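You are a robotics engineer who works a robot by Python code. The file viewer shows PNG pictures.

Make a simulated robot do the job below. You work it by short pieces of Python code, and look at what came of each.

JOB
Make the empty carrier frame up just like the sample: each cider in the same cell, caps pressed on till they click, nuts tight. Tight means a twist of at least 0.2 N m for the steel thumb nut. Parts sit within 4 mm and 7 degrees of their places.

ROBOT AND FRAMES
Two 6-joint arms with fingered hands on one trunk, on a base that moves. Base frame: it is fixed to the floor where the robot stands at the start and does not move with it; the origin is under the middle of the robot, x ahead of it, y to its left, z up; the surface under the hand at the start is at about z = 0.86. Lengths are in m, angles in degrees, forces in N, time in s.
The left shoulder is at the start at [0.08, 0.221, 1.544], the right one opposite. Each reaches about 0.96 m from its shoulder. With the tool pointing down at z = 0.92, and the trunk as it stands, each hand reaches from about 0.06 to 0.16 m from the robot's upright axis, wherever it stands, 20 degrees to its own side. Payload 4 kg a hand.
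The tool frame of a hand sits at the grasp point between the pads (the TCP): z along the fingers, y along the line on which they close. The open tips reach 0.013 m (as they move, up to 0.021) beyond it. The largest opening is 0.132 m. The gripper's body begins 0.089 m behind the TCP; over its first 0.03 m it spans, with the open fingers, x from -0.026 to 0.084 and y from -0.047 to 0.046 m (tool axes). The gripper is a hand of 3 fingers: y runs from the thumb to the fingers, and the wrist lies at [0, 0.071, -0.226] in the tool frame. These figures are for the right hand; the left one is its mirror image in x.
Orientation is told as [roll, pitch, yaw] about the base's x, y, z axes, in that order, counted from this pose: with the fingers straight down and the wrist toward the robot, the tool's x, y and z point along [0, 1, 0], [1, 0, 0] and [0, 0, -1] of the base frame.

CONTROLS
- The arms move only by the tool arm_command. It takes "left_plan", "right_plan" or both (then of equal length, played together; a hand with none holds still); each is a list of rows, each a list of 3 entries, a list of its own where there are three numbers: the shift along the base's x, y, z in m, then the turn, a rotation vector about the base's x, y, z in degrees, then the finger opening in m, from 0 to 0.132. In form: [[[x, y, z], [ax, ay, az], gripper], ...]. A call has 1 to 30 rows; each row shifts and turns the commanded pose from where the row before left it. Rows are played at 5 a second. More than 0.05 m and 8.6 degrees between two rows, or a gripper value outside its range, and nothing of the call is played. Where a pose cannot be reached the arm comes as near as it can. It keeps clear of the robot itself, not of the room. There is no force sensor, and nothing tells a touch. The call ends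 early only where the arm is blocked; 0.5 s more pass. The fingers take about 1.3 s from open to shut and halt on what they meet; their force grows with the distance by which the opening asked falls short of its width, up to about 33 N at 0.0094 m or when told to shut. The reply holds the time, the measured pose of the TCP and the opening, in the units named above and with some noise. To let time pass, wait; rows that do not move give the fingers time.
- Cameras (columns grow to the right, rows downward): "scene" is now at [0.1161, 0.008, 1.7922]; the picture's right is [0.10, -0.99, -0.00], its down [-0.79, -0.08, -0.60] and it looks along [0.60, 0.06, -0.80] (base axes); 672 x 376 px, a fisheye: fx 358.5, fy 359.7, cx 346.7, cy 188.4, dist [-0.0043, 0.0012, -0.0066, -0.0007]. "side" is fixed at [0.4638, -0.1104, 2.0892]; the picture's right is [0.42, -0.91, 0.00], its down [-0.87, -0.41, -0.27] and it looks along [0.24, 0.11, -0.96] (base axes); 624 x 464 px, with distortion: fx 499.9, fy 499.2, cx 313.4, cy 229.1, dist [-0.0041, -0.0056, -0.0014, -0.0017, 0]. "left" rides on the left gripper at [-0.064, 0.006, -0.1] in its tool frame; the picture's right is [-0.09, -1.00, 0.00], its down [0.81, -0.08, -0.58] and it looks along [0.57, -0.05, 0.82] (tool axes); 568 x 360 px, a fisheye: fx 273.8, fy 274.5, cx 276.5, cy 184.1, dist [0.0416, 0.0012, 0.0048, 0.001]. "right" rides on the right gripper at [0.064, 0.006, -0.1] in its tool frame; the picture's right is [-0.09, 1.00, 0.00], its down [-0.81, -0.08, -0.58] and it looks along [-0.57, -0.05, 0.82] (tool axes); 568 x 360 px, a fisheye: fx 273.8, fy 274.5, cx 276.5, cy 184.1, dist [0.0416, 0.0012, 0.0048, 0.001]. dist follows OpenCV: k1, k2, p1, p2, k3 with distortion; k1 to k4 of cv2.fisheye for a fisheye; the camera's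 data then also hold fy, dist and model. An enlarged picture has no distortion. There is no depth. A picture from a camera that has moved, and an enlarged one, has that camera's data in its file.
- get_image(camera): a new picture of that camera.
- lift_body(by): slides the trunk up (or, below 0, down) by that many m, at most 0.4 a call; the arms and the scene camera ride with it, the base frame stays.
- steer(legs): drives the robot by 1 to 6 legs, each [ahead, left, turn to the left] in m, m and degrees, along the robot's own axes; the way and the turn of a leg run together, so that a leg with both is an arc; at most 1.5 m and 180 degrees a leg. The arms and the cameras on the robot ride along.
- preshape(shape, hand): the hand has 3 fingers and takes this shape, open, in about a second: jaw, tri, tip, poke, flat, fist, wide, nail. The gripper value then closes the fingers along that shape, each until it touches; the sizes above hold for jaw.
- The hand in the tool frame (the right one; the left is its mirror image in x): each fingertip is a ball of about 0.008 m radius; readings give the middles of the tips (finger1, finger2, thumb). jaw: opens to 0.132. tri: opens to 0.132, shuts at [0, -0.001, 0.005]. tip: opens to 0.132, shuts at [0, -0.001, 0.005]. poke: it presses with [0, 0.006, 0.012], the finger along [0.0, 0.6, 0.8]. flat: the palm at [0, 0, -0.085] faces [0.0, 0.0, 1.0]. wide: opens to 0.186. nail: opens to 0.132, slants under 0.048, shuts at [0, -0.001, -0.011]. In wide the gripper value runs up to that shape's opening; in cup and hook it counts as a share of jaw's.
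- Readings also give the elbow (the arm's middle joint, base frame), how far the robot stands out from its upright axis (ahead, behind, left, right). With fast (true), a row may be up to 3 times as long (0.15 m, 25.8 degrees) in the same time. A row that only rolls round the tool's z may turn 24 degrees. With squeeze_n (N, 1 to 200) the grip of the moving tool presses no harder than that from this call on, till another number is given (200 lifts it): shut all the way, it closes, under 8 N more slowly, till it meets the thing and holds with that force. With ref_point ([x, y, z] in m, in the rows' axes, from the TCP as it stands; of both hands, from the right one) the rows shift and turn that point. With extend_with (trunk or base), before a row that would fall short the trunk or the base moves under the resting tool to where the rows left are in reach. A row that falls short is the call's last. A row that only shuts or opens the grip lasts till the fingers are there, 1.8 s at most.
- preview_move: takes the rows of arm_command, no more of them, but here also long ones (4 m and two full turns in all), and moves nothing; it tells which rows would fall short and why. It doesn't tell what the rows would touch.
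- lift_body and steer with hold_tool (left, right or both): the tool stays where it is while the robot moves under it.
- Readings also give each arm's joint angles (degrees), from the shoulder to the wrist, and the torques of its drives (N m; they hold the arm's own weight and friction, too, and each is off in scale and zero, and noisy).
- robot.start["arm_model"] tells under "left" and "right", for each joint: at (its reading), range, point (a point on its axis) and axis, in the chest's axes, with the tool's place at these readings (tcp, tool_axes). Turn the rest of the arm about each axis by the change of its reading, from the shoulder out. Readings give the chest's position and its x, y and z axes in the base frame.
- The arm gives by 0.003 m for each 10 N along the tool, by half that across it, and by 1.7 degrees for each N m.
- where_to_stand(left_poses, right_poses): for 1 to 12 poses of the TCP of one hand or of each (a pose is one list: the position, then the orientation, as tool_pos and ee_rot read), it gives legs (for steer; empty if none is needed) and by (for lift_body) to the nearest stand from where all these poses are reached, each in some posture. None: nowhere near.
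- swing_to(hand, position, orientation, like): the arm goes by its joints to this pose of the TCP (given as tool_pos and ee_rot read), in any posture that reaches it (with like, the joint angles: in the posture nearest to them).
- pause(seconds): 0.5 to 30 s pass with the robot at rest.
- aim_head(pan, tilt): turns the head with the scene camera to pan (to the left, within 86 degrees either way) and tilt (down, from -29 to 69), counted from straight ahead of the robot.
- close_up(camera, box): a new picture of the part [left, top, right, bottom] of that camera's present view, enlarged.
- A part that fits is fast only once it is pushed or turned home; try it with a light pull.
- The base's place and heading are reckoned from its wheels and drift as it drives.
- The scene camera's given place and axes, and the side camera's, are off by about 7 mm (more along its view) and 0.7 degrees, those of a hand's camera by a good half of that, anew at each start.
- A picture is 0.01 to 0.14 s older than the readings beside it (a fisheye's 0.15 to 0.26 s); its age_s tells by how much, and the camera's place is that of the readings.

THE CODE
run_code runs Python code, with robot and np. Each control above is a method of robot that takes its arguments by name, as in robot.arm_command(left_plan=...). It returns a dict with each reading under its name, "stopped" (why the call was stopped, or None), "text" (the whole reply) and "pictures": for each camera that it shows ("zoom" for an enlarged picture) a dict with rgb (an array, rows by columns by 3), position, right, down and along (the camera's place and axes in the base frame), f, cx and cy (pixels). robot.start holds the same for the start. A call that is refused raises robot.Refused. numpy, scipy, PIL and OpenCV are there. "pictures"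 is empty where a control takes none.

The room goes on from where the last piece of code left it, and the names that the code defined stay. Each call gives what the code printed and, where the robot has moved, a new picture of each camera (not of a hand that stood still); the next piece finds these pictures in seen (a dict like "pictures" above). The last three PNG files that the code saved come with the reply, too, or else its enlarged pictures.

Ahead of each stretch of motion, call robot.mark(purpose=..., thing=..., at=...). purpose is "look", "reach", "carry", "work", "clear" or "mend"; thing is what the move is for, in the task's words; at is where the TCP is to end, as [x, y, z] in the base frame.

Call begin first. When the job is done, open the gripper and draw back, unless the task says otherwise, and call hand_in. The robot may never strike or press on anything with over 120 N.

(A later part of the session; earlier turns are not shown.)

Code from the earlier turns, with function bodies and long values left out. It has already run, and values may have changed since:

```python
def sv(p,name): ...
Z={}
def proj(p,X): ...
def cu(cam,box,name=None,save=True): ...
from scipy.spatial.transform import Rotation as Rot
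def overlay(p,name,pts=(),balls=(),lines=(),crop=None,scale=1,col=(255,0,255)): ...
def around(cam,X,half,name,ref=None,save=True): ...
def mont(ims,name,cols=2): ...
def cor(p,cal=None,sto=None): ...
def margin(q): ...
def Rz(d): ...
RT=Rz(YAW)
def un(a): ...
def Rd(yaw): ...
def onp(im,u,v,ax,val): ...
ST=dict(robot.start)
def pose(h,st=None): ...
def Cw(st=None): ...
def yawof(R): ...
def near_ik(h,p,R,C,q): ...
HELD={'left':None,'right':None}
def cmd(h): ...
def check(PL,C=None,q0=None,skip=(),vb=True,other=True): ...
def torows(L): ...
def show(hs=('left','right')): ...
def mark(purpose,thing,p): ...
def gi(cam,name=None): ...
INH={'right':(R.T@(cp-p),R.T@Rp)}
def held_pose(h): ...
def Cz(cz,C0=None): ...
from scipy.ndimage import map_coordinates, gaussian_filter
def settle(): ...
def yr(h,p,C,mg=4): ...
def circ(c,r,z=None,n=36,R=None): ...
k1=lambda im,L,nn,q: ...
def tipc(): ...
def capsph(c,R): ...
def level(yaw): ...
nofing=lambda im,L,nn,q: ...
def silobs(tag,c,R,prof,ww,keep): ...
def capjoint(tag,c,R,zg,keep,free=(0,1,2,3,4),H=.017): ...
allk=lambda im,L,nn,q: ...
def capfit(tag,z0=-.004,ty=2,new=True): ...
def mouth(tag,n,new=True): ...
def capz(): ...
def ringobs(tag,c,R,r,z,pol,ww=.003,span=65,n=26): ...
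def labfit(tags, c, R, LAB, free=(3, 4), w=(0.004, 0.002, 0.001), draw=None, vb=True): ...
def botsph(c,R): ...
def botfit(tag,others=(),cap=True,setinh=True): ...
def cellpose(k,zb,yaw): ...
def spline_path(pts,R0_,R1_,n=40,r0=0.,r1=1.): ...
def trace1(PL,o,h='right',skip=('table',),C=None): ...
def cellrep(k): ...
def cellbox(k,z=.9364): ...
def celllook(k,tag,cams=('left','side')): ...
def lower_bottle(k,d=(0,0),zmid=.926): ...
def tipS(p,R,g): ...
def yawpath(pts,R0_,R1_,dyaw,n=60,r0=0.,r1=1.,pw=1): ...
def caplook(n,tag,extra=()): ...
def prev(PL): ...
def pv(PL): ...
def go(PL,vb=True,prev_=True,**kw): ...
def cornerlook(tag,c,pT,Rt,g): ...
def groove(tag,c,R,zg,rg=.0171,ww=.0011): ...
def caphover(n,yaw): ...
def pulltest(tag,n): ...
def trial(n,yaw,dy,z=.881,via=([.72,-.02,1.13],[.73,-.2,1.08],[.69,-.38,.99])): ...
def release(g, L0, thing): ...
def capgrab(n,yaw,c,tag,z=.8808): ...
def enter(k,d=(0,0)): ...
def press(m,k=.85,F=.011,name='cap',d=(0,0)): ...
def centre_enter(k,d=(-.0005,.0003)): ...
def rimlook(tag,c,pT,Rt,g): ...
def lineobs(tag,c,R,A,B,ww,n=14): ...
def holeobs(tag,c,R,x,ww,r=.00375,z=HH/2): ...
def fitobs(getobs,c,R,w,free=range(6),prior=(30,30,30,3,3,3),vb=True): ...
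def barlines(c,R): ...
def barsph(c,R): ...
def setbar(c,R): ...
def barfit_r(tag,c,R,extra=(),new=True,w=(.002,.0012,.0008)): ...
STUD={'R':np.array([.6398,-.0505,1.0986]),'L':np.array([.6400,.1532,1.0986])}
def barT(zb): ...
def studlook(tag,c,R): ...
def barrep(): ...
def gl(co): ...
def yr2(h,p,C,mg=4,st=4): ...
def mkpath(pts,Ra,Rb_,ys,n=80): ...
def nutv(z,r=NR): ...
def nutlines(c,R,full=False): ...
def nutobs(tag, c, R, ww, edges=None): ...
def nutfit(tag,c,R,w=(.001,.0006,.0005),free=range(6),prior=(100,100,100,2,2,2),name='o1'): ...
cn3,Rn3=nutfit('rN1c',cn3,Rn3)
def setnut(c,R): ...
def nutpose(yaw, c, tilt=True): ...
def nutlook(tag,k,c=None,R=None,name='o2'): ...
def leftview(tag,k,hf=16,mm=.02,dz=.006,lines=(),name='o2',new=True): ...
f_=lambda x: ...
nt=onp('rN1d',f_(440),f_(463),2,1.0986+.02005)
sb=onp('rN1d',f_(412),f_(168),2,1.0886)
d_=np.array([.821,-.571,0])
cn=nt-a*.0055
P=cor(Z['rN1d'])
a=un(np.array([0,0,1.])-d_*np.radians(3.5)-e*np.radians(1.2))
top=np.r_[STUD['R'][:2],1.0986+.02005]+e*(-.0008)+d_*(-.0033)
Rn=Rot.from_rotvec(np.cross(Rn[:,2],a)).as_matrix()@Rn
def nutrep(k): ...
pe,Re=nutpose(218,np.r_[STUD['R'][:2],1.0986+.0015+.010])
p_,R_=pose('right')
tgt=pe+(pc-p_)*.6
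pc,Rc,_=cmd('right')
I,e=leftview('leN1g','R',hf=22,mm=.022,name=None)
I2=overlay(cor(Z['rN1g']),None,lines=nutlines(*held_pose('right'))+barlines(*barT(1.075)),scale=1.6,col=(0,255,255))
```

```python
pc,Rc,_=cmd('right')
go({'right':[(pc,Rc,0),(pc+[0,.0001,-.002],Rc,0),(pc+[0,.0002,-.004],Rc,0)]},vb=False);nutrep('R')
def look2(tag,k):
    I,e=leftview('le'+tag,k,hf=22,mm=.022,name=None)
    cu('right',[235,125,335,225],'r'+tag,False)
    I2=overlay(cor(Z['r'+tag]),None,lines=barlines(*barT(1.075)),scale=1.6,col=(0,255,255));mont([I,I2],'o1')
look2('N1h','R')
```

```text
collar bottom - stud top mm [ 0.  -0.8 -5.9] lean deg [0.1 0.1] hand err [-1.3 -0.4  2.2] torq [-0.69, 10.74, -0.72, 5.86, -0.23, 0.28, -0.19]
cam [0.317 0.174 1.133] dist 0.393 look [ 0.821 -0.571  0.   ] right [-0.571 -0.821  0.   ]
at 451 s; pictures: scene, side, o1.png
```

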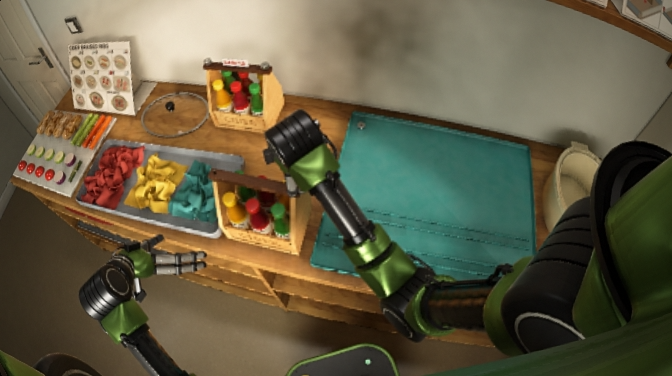

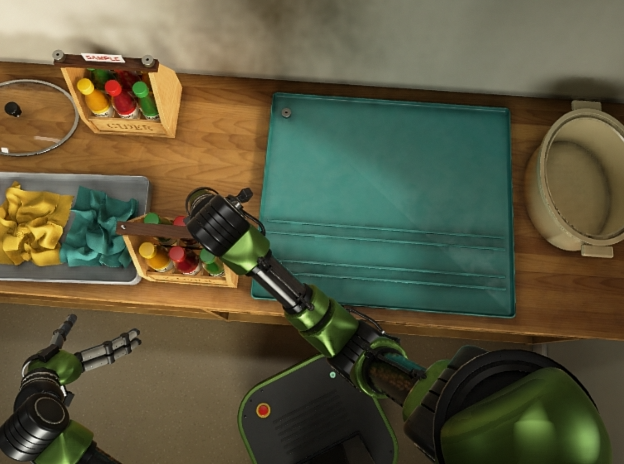

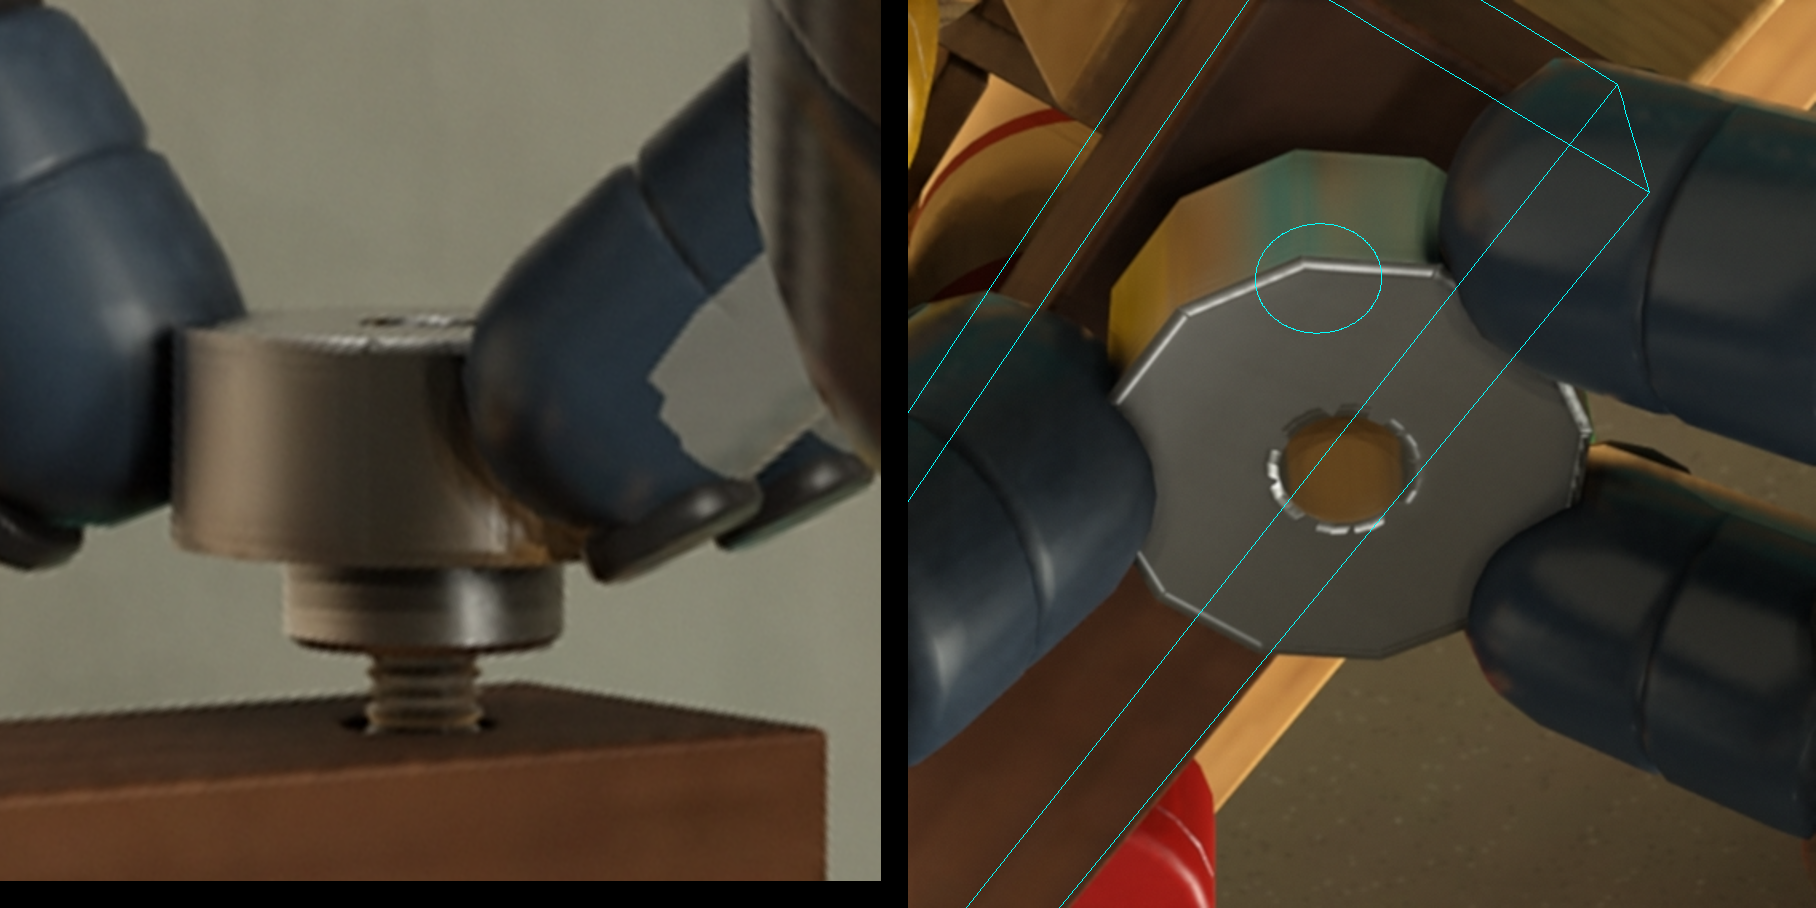

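```python
def turnrows(dy,start=None,ax=None,dz=0,step=8.4,g=None):
    p,R,g0=start or cmd('right');ax=p+R@INH['right'][0] if ax is None else np.r_[ax[:2],0];n=int(np.ceil(abs(dy)/step))
    ax=np.r_[ax[:2],p[2]]
    return [(ax+Rz(dy*t)@(p-ax)+[0,0,dz*t],Rz(dy*t)@R,g0 if g is None else g) for t in np.arange(n+1)/n]
L=turnrows(-62,dz=0)
o=check({'right':L},skip=('table','wallR','handle'));print(pv({'right':L}))
for y in(66,70): print(y,check({'right':turnrows(-y)},skip=('table','wallR','handle'),vb=False)['right']['mg'])
```

```text
right rows 8 margin (5.9, 8.0, 'j4') clear (0.0532, 'BR', 34, 0.0) maxstep 7 q [ -30.   18.  103.  -41. -109. -113.]
arm-arm [ 0.1956  7.     11.      7.    ]
True
66 (3.8, 8.0, 'j4')
70 (1.7, 9.0, 'j4')
at 451 s; pictures: scene, side
```

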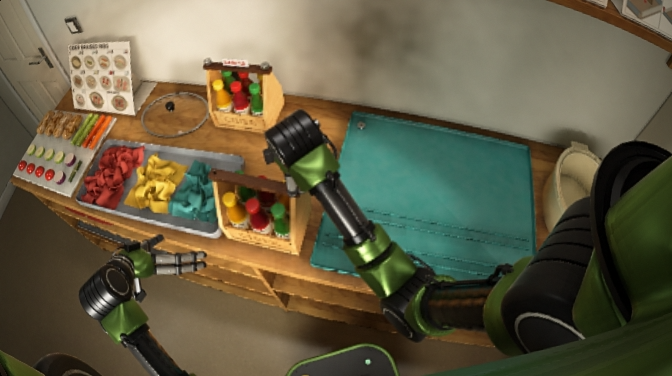

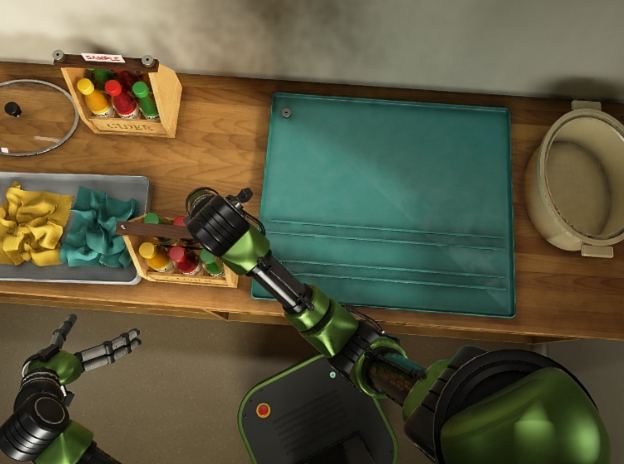

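```python
mark('work','steel thumb nut',cmd('right')[0])
go({'right':turnrows(-64,dz=0)});nutrep('R');print(ST['right_fingertips']);look2('N1i','R')
```

```text
right p [ 0.6389 -0.0518  1.1107] yaw 154.0 z [-0.003  0.036 -0.999] err mm [-2.4 -0.3  1.5] deg [ 0.1  0.  -0. ] g 0.0184 q [ -30.4   18.2  102.2  -41.9 -110.3 -110.9]
collar bottom - stud top mm [-1.1 -0.6 -6.6] lean deg [ 0.  -0.1] hand err [-2.4 -0.3  1.5] torq [-2.01, 15.52, -0.55, 5.68, -0.13, 0.39, 0.09]
[[0.0124, 0.0133, 0.0032], [-0.0124, 0.0139, 0.0041], [0.0003, -0.0171, 0.003]]
cam [0.317 0.174 1.134] dist 0.393 look [ 0.821 -0.571  0.   ] right [-0.571 -0.821  0.   ]
at 453 s; pictures: scene, right, side, o1.png
```

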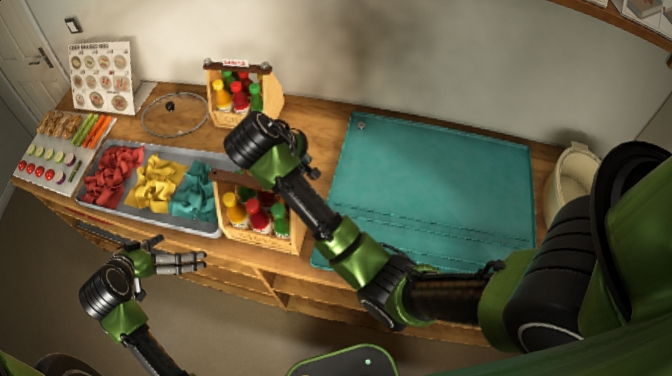

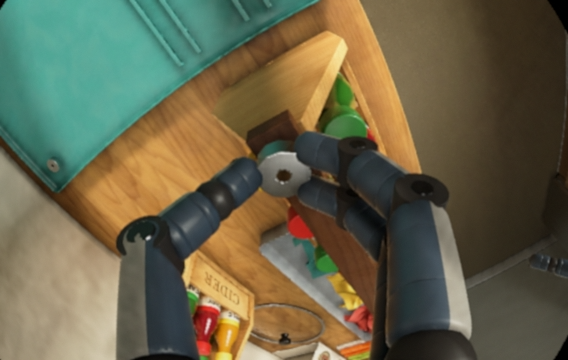

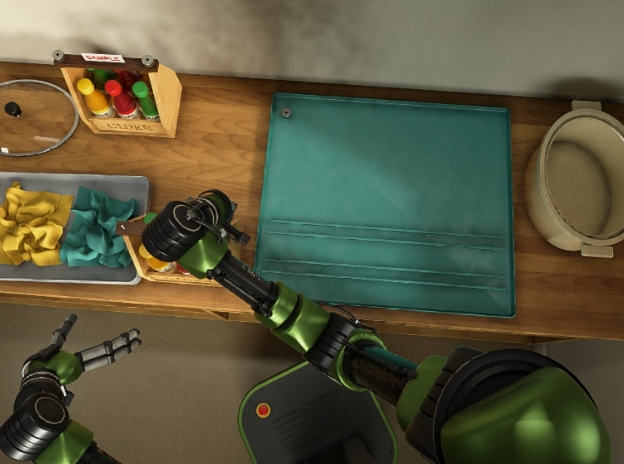

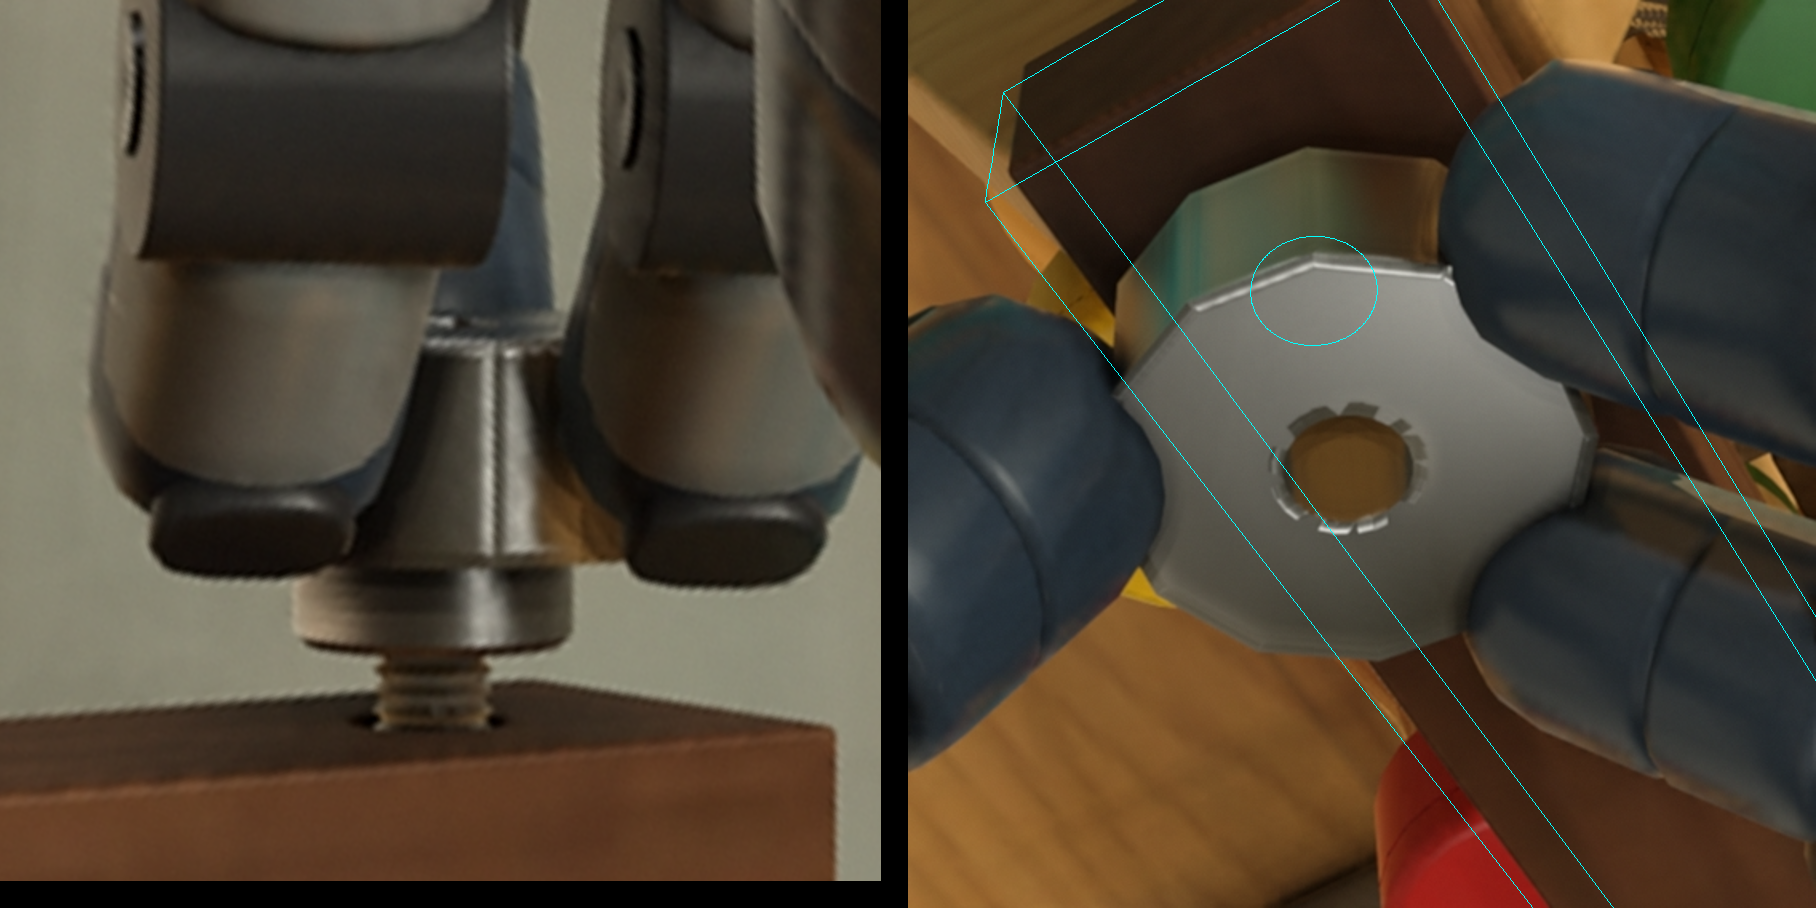

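```python
def Rst(yaw,al): return Rd(yaw)@Rot.from_rotvec([-np.radians(al),0,0]).as_matrix()
print('down in tool',(Rst(0,8).T@[0,0,-1.]).round(3))
C=Cw()
def strange(k,al,C,mg=3,z=1.108):
    p=np.r_[STUD[k][:2],z];q=near_ik('right',p,Rst(190,al),C,np.array([-27,15,105,-30,-97,-140.]));out=[]
    for sg in(-1,1):
        y=190;qq=q
        while abs(y-190)<170:
            qn=near_ik('right',p,Rst(y+sg,al),C,qq)
            if qn is None or margin(qn)<mg or qn[2]<20: break
            y+=sg;qq=qn
        out.append((y,qq.round(0).tolist()))
    return out
for cz in(1.542,1.585):
  for al in(0,4,6,8,10,12):
    print(cz,al,'R',strange('R',al,Cz(cz)),'L',[x[0] for x in strange('L',al,Cz(cz))])
def gap(I):
    # collar bottom to handle top in an upright left view (20 px a mm)
    G=gaussian_filter(np.asarray(I).astype(float),(1,1,0));return G
ims=[leftview(t,'R',mm=.012,dz=-.006,name=None,new=False)[0] for t in('leN1h','leN1i')];mont([i.resize((960,960)) for i in ims],'o1')
```

```text
down in tool [ 0.    -0.139  0.99 ]
1.542 0 R [(152, [-31.0, 19.0, 100.0, -44.0, -112.0, -110.0]), (221, [-24.0, 11.0, 112.0, -9.0, -84.0, -168.0])] L [131, 234]
1.542 4 R [(154, [-29.0, 20.0, 101.0, -39.0, -112.0, -112.0]), (221, [-24.0, 13.0, 110.0, -8.0, -88.0, -169.0])] L [120, 233]
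1.542 6 R [(155, [-28.0, 20.0, 101.0, -37.0, -112.0, -113.0]), (221, [-24.0, 14.0, 108.0, -7.0, -90.0, -169.0])] L [111, 233]
1.542 8 R [(155, [-27.0, 20.0, 101.0, -34.0, -112.0, -113.0]), (221, [-23.0, 16.0, 107.0, -7.0, -91.0, -169.0])] L [105, 233]
1.542 10 R [(156, [-26.0, 20.0, 101.0, -32.0, -112.0, -114.0]), (220, [-23.0, 17.0, 106.0, -7.0, -93.0, -168.0])] L [113, 233]
1.542 12 R [(157, [-25.0, 20.0, 101.0, -30.0, -112.0, -115.0]), (220, [-23.0, 18.0, 104.0, -6.0, -95.0, -168.0])] L [115, 233]
1.585 0 R [(144, [-31.0, 19.0, 93.0, -43.0, -112.0, -99.0]), (222, [-24.0, 8.0, 108.0, -8.0, -77.0, -168.0])] L [144, 234]
1.585 4 R [(144, [-29.0, 19.0, 94.0, -39.0, -112.0, -100.0]), (222, [-24.0, 11.0, 106.0, -7.0, -81.0, -169.0])] L [137, 234]
1.585 6 R [(144, [-28.0, 19.0, 95.0, -37.0, -112.0, -100.0]), (222, [-24.0, 12.0, 104.0, -7.0, -83.0, -169.0])] L [132, 234]
1.585 8 R [(144, [-27.0, 19.0, 95.0, -35.0, -112.0, -100.0]), (221, [-23.0, 13.0, 103.0, -7.0, -85.0, -168.0])] L [125, 234]
1.585 10 R [(144, [-26.0, 19.0, 95.0, -32.0, -112.0, -100.0]), (221, [-23.0, 14.0, 101.0, -6.0, -86.0, -168.0])] L [114, 233]
1.585 12 R [(144, [-25.0, 19.0, 95.0, -30.0, -112.0, -100.0]), (221, [-23.0, 15.0, 100.0, -6.0, -88.0, -169.0])] L [89, 233]
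cam [0.317 0.174 1.133] dist 0.393 look [ 0.821 -0.571  0.   ] right [-0.571 -0.821  0.   ]
cam [0.317 0.174 1.134] dist 0.393 look [ 0.821 -0.571  0.   ] right [-0.571 -0.821  0.   ]
at 453 s; pictures: o1.png
```

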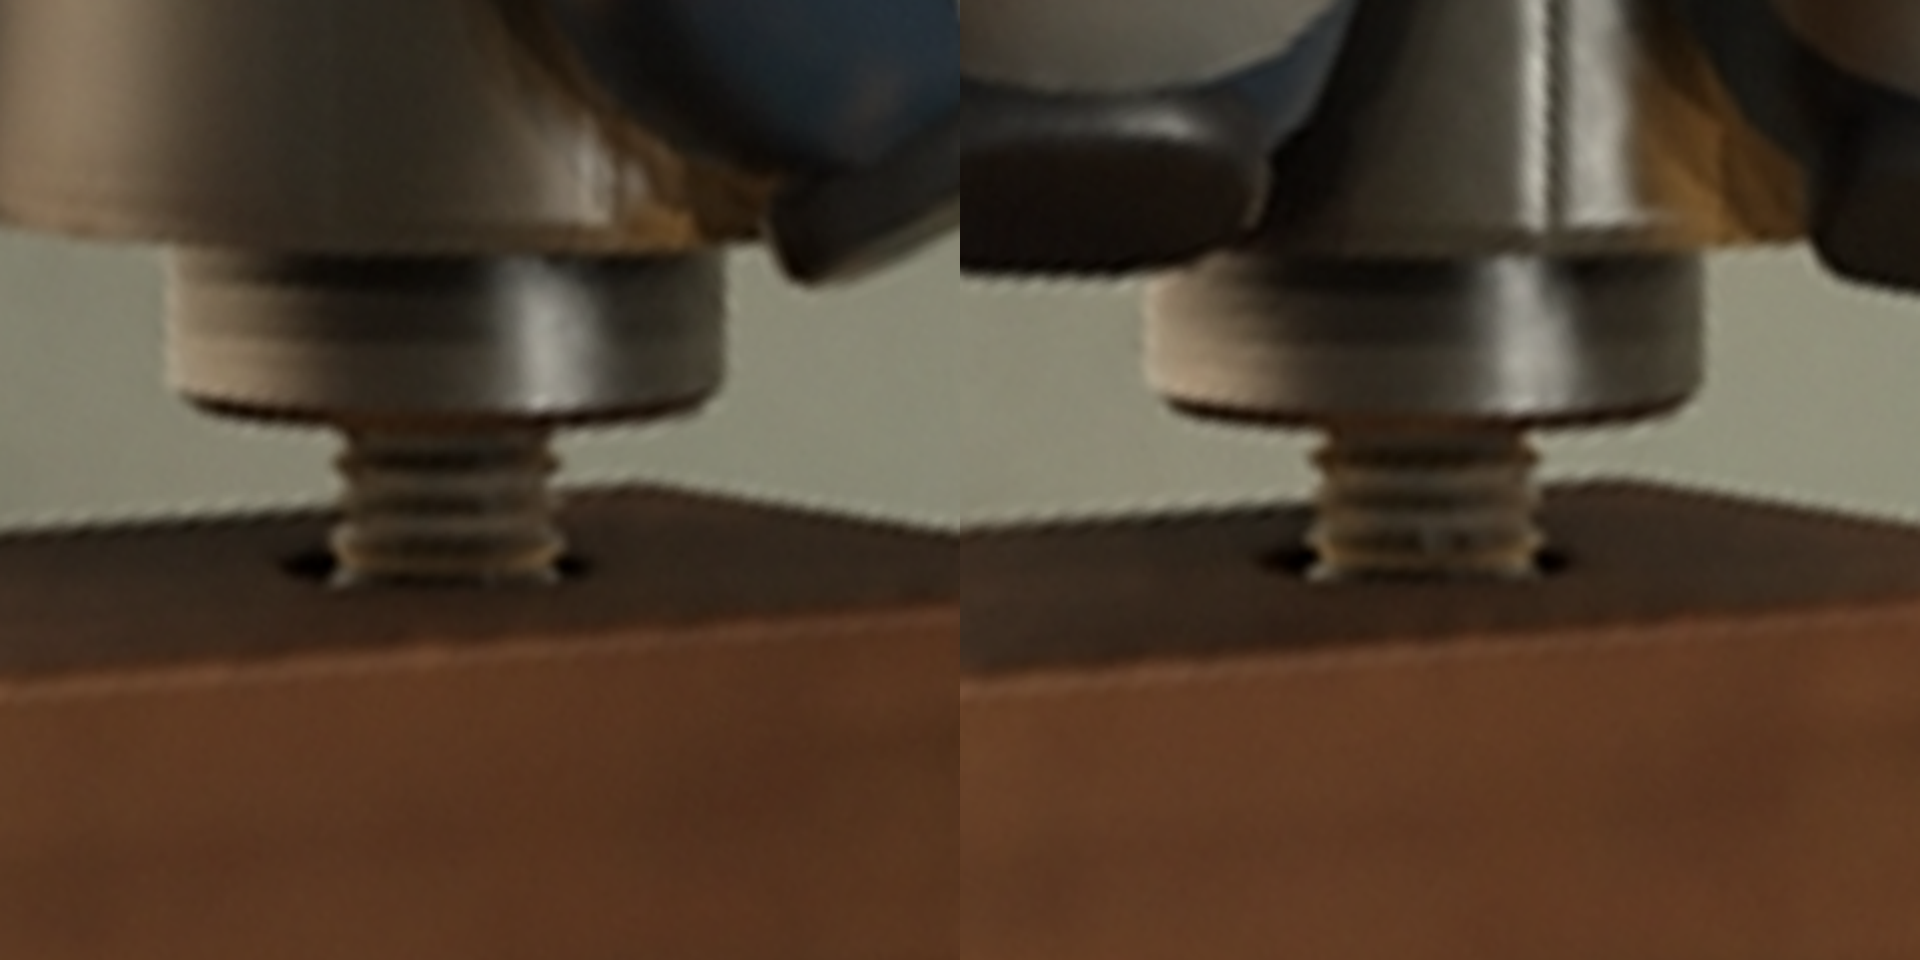

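```python
pc,Rc,_=cmd('right');AX=(pc+Rc@INH['right'][0])[:2];print('axis cmd - stud',(AX-STUD['R'][:2])*1000)
YC=.0012;GO=.035
def stpose(yaw,z): R=Rd(yaw);return np.r_[AX,z]-R@[0,YC,0],R
def cycle(start,y0,y1,z,turn=True):
    p,R,_=start;L=[(p,R,GO)];back=(y0-yawof(R))%360
    roll=back-8.;n=int(np.ceil(roll/23.))
    for i in range(1,n+1): L.append((p,R@Rot.from_rotvec([0,0,-np.radians(roll*i/n)]).as_matrix(),GO))
    L.append((*stpose(y0,z),GO));L.append((*stpose(y0,z),0))
    if turn:
        n=int(np.ceil((y0-y1)/8.5))
        L+=[(*stpose(y0+(y1-y0)*i/n,z-.001*(y0-y1)/360*i/n),0) for i in range(1,n+1)]
    return L
L=[cmd('right')]+cycle(cmd('right'),220,153,1.1072)
rows,_=torows(L)
for r in rows: print(np.round(r[0],4),np.round(r[1],1),round(np.linalg.norm(r[1]),1),r[2])
o=check({'right':L},skip=('table','wallR'));print(pv({'right':L}))
```

```text
axis cmd - stud [ 1.3374 -0.332 ]
[0. 0. 0.] [0. 0. 0.] 0.0 0.035
[0. 0. 0.] [ 0.3 -0.6 19.3] 19.3 0.035
[0. 0. 0.] [ 0.3 -0.6 19.3] 19.3 0.035
[0. 0. 0.] [ 0.3 -0.6 19.3] 19.3 0.035
[ 0.0002  0.0016 -0.002 ] [-1.8 -1.   8. ] 8.3 0.035
[0. 0. 0.] [0. 0. 0.] 0.0 0.0
[ 0.0001 -0.0001 -0.    ] [ 0.   0.  -8.4] 8.4 0.0
[ 0.0001 -0.0001 -0.    ] [ 0.   0.  -8.4] 8.4 0.0
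[ 0.0001 -0.0001 -0.    ] [ 0.   0.  -8.4] 8.4 0.0
[ 0.0001 -0.0002 -0.    ] [ 0.   0.  -8.4] 8.4 0.0
[ 0.0001 -0.0002 -0.    ] [ 0.   0.  -8.4] 8.4 0.0
[ 0.     -0.0002 -0.    ] [ 0.   0.  -8.4] 8.4 0.0
[ 0.     -0.0002 -0.    ] [ 0.   0.  -8.4] 8.4 0.0
[-0.     -0.0002 -0.    ] [ 0.   0.  -8.4] 8.4 0.0
right rows 14 margin (4.0, 14.0, 'j4') clear (-0.0047, 'handle', 34, 12.5) maxstep 18 q [ -30.   19.  100.  -43. -111. -111.]
arm-arm [ 0.1859  7.     11.      1.5   ]
True
at 453 s; pictures: scene, side
```

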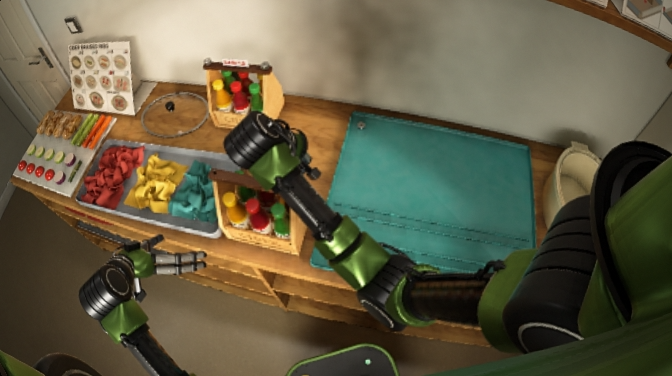

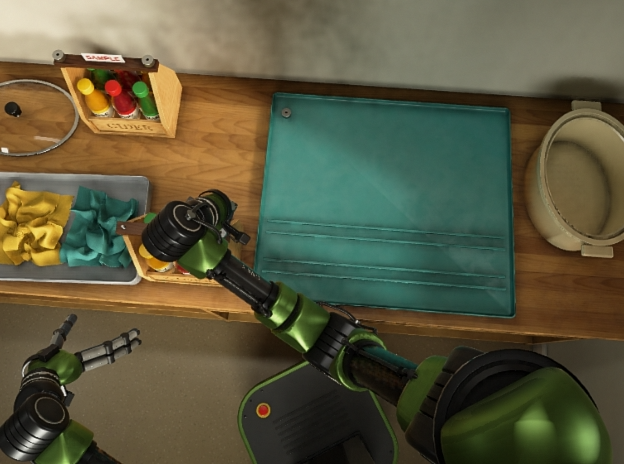

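```python
HELD['right']=None
t0=ST['time'] if 'time' in ST else None
go({'right':L[:7]},prev_=False,squeeze_n=12);print(ST['right_fingertips'],tipc(),ST['right_joint torques']);look2('N1j','R')
```

```text
right p [ 0.6406 -0.0502  1.1081] yaw -140.0 z [-0.002 -0.005 -1.   ] err mm [-1.5 -0.2  0.9] deg [-0.3  0.1  0. ] g 0.017 q [ -24.8   10.9  111.9  -10.   -84.1 -166.9]
[[0.012, 0.0162, 0.0052], [-0.0116, 0.0173, 0.0047], [-0.0004, -0.0176, 0.0041]] (array([-0.0005,  0.0016]), np.float64(0.01921355952154766), np.float64(0.021186440677966083)) [-0.41, 12.81, -0.93, 7.51, -0.3, 0.89, -0.16]
cam [0.317 0.174 1.134] dist 0.393 look [ 0.821 -0.572  0.   ] right [-0.572 -0.821  0.   ]
at 457 s; pictures: scene, right, side, o1.png
```

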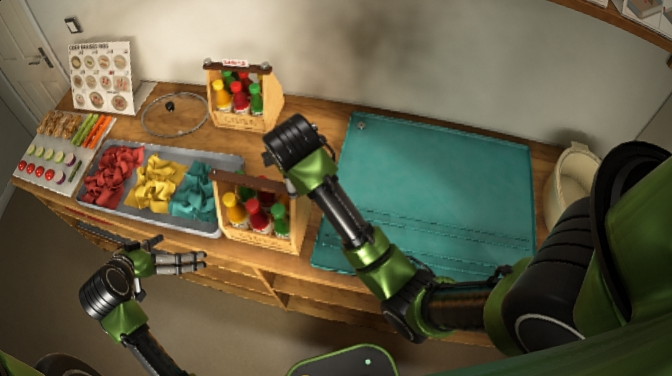

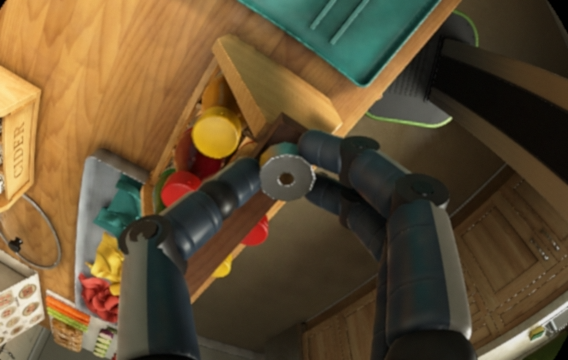

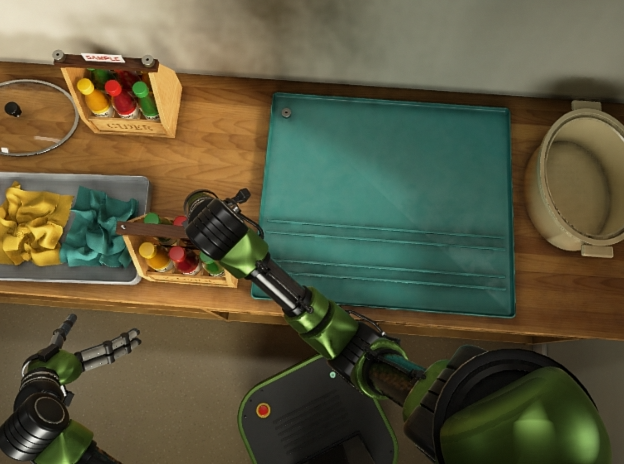

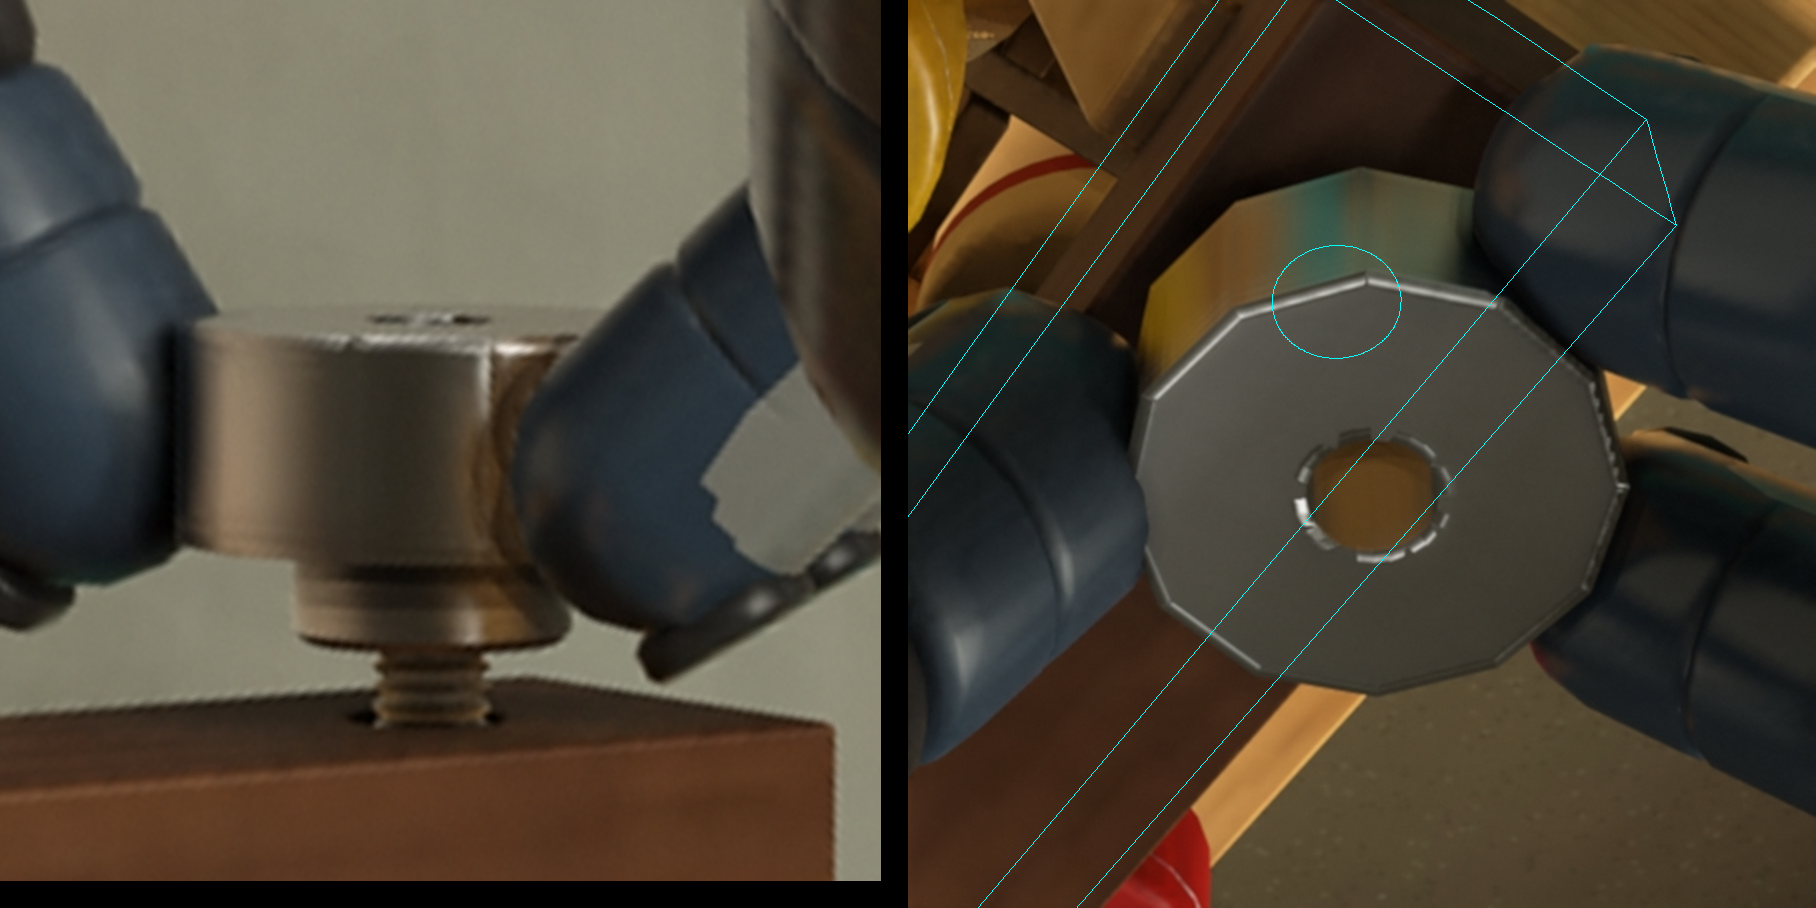

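```python
TOT={'R':64}
go({'right':L[6:]},vb=False,prev_=False);TOT['R']+=67
def strokes(k,n,y0,y1,zf):
    for j in range(0,n,2):
        L=[cmd('right')]
        for i in range(min(2,n-j)):
            L+=cycle(L[-1],y0,y1,zf(TOT[k]));TOT[k]+=y0-y1
        if len(L)>31:
            m=len(L)//2;go({'right':L[:m+1]},vb=False,prev_=False);go({'right':L[m:]},vb=False,prev_=False)
        else: go({'right':L},vb=False,prev_=False)
    show(['right']);print('total',TOT,'torq',ST['right_joint torques'],'tips',ST['right_fingertips'])
zR=lambda t:1.1072-.0015*min(1,t/1440)
strokes('R',2,220,153,zR);look2('N1k','R')
```

```text
right p [ 0.6397 -0.0525  1.1069] yaw 153.1 z [-0.002  0.004 -1.   ] err mm [-2.5 -1.1  0.1] deg [0.3 0.1 0.1] g 0.0168 q [ -30.7   18.9  100.5  -43.1 -111.  -110.8]
total {'R': 265} torq [0.46, 16.84, -1.0, 6.49, -0.6, 0.38, -0.16] tips [[0.0114, 0.0153, 0.0051], [-0.0121, 0.0153, 0.005], [-0.0003, -0.0169, 0.0036]]
cam [0.317 0.174 1.133] dist 0.393 look [ 0.821 -0.572  0.   ] right [-0.572 -0.821  0.   ]
at 469 s; pictures: scene, right, side, o1.png
```

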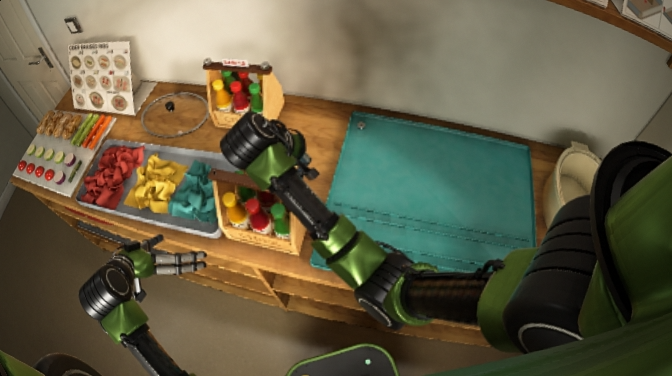

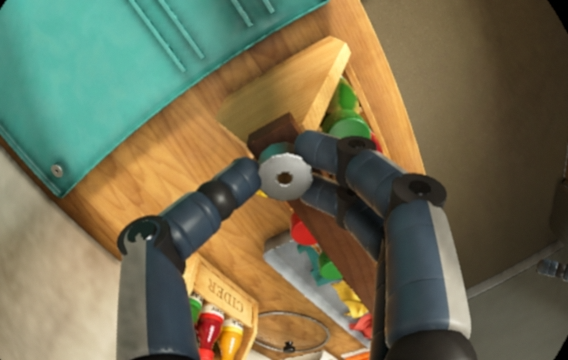

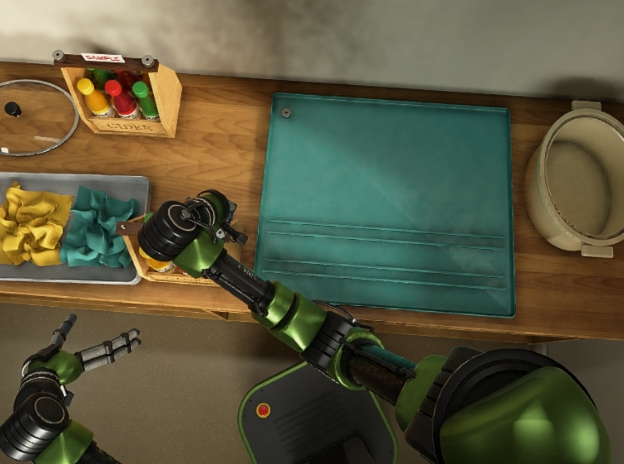

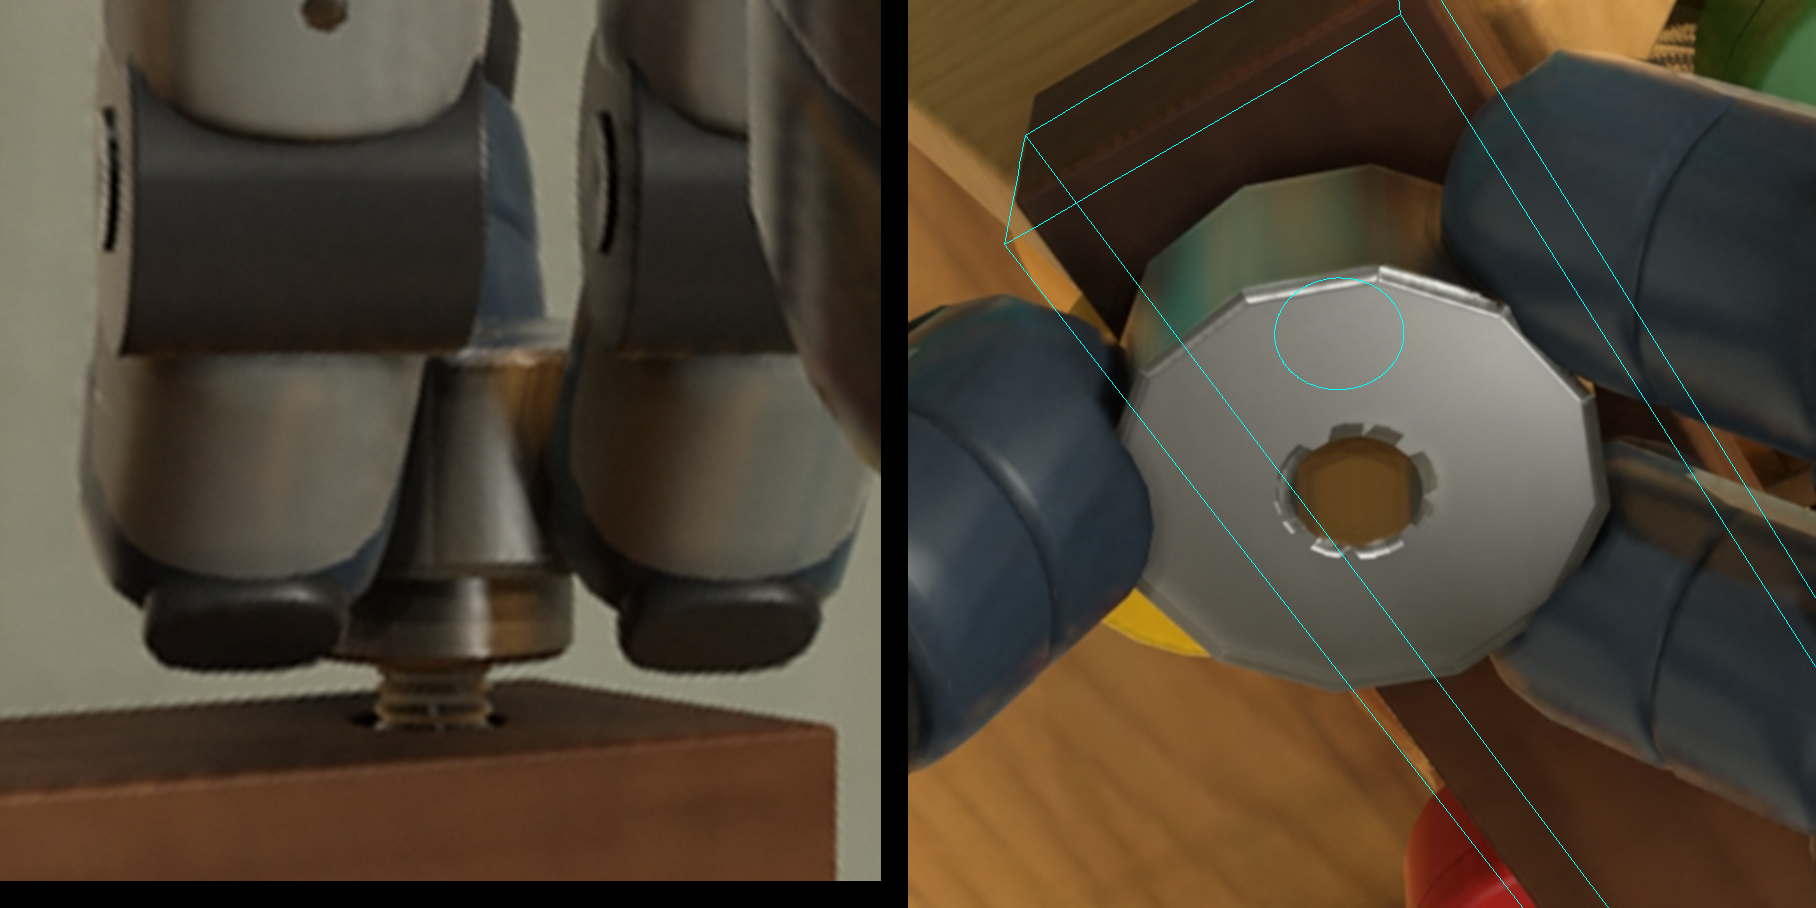

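```python
strokes('R',12,220,153,zR);look2('N1l','R')
```

```text
right p [ 0.6381 -0.0506  1.1082] yaw 153.3 z [-0.002  0.004 -1.   ] err mm [-4.1  0.8  2.2] deg [0.2 0.1 0.3] g 0.0186 q [ -31.    18.7  101.   -43.3 -111.1 -111. ]
total {'R': 1069} torq [0.35, 15.06, -1.21, 6.45, -1.07, -0.16, -0.37] tips [[0.0111, 0.0131, 0.0048], [-0.0122, 0.0155, 0.0046], [0.0008, -0.0187, 0.0032]]
cam [0.317 0.175 1.133] dist 0.394 look [ 0.82  -0.572  0.   ] right [-0.572 -0.82   0.   ]
at 528 s; pictures: scene, side, o1.png
```

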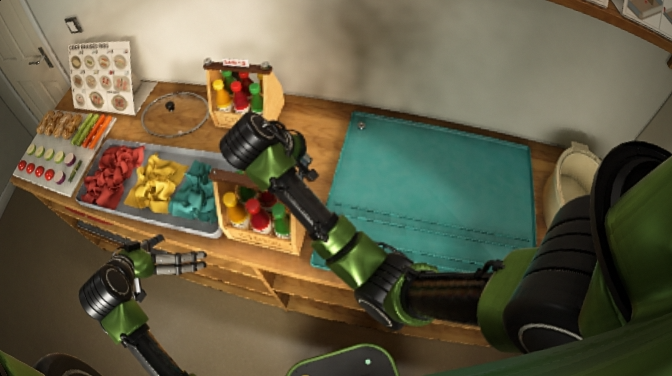

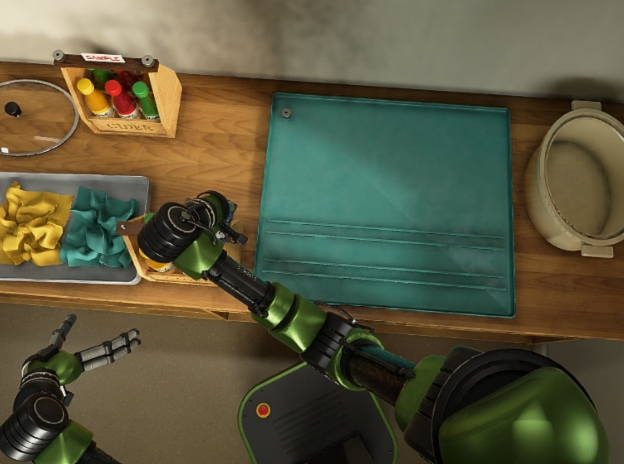

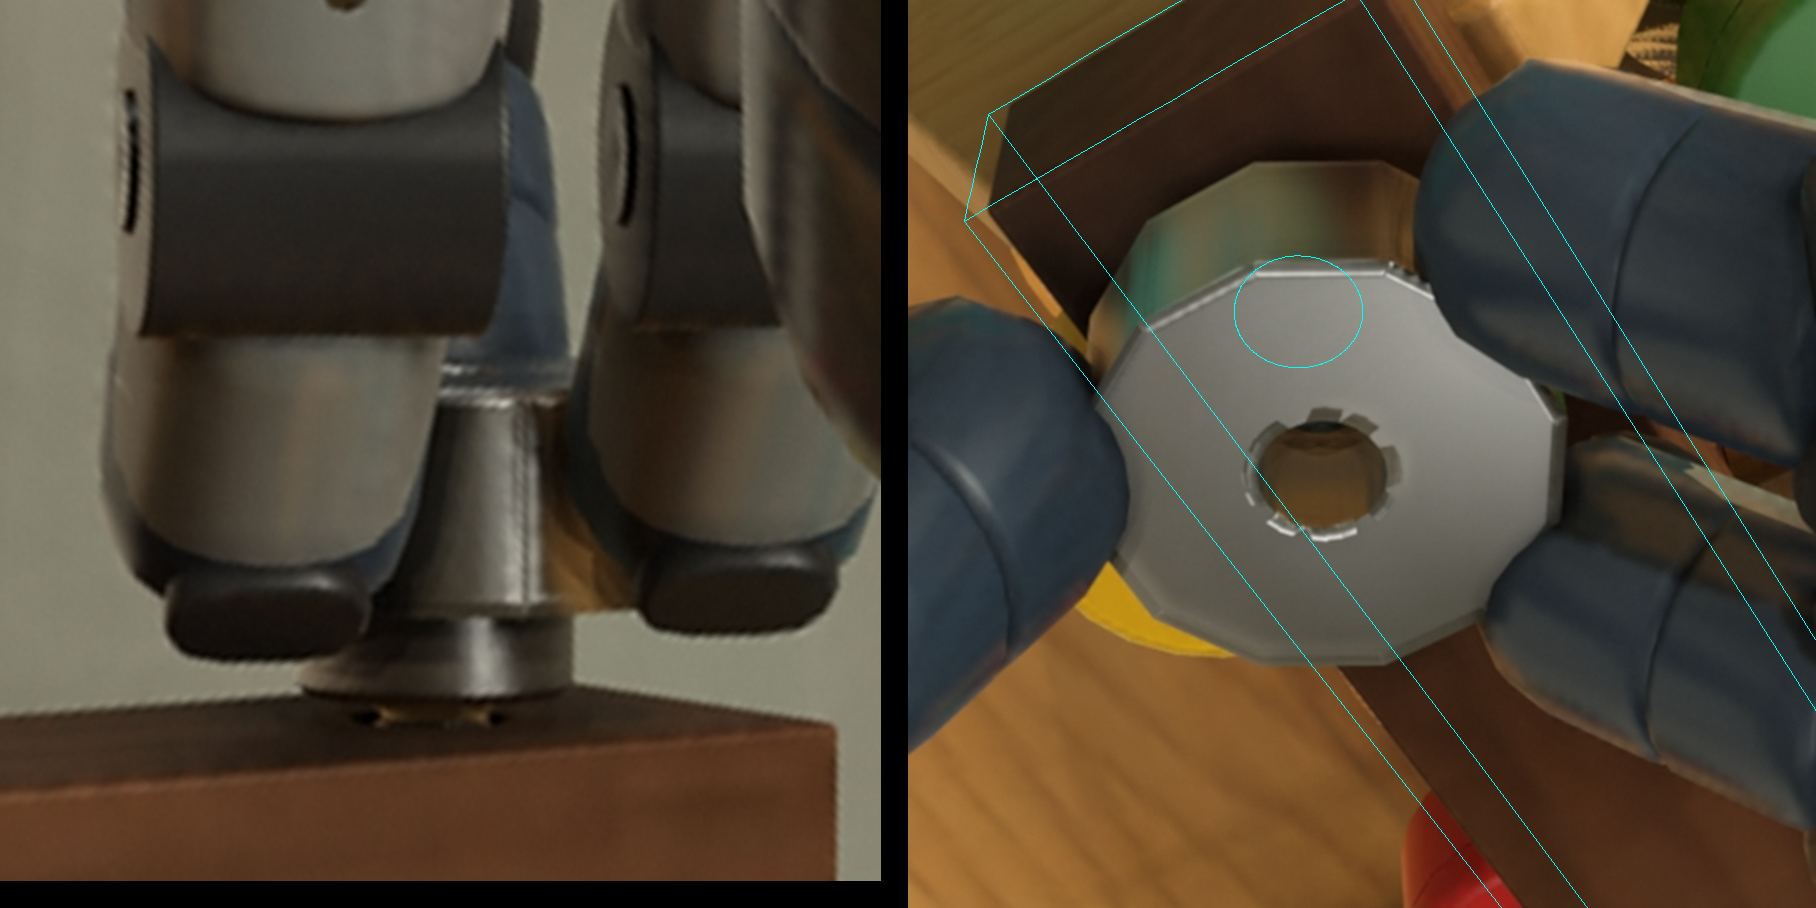

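```python
def studL(tag,k='L'):
    s=STUD[k];t='si'+tag;around('side',RT@s,8,t,save=False);P=cor(Z[t]);u,v=proj(P,RT@(s+[0,0,-.004]))[0];h=P['f']/np.linalg.norm(RT@s-P['position'])*.016
    return overlay(P,None,lines=[circ(s,.002,s[2]),circ(s,.003,1.089)],crop=(int(u-h),int(v-h),int(u+h),int(v+h)),scale=240/h,col=(0,255,255))
I1=studL('S3L')
gi('left','leAll');sv(Z['leAll'],'o3.png')
I2=leftview('leN1l','R',mm=.012,dz=-.006,name=None,new=False)[0].resize((960,960))
mont([I1,I2],'o1')
for i in range(4):
    r=robot.get_image(camera='right');print({k:v for k,v in r.items() if 'torq' in k})
```

```text
cam [0.317 0.175 1.133] dist 0.394 look [ 0.82  -0.572  0.   ] right [-0.572 -0.82   0.   ]
{}
{}
{}
{}
at 528 s; pictures: o3.png, o1.png
```

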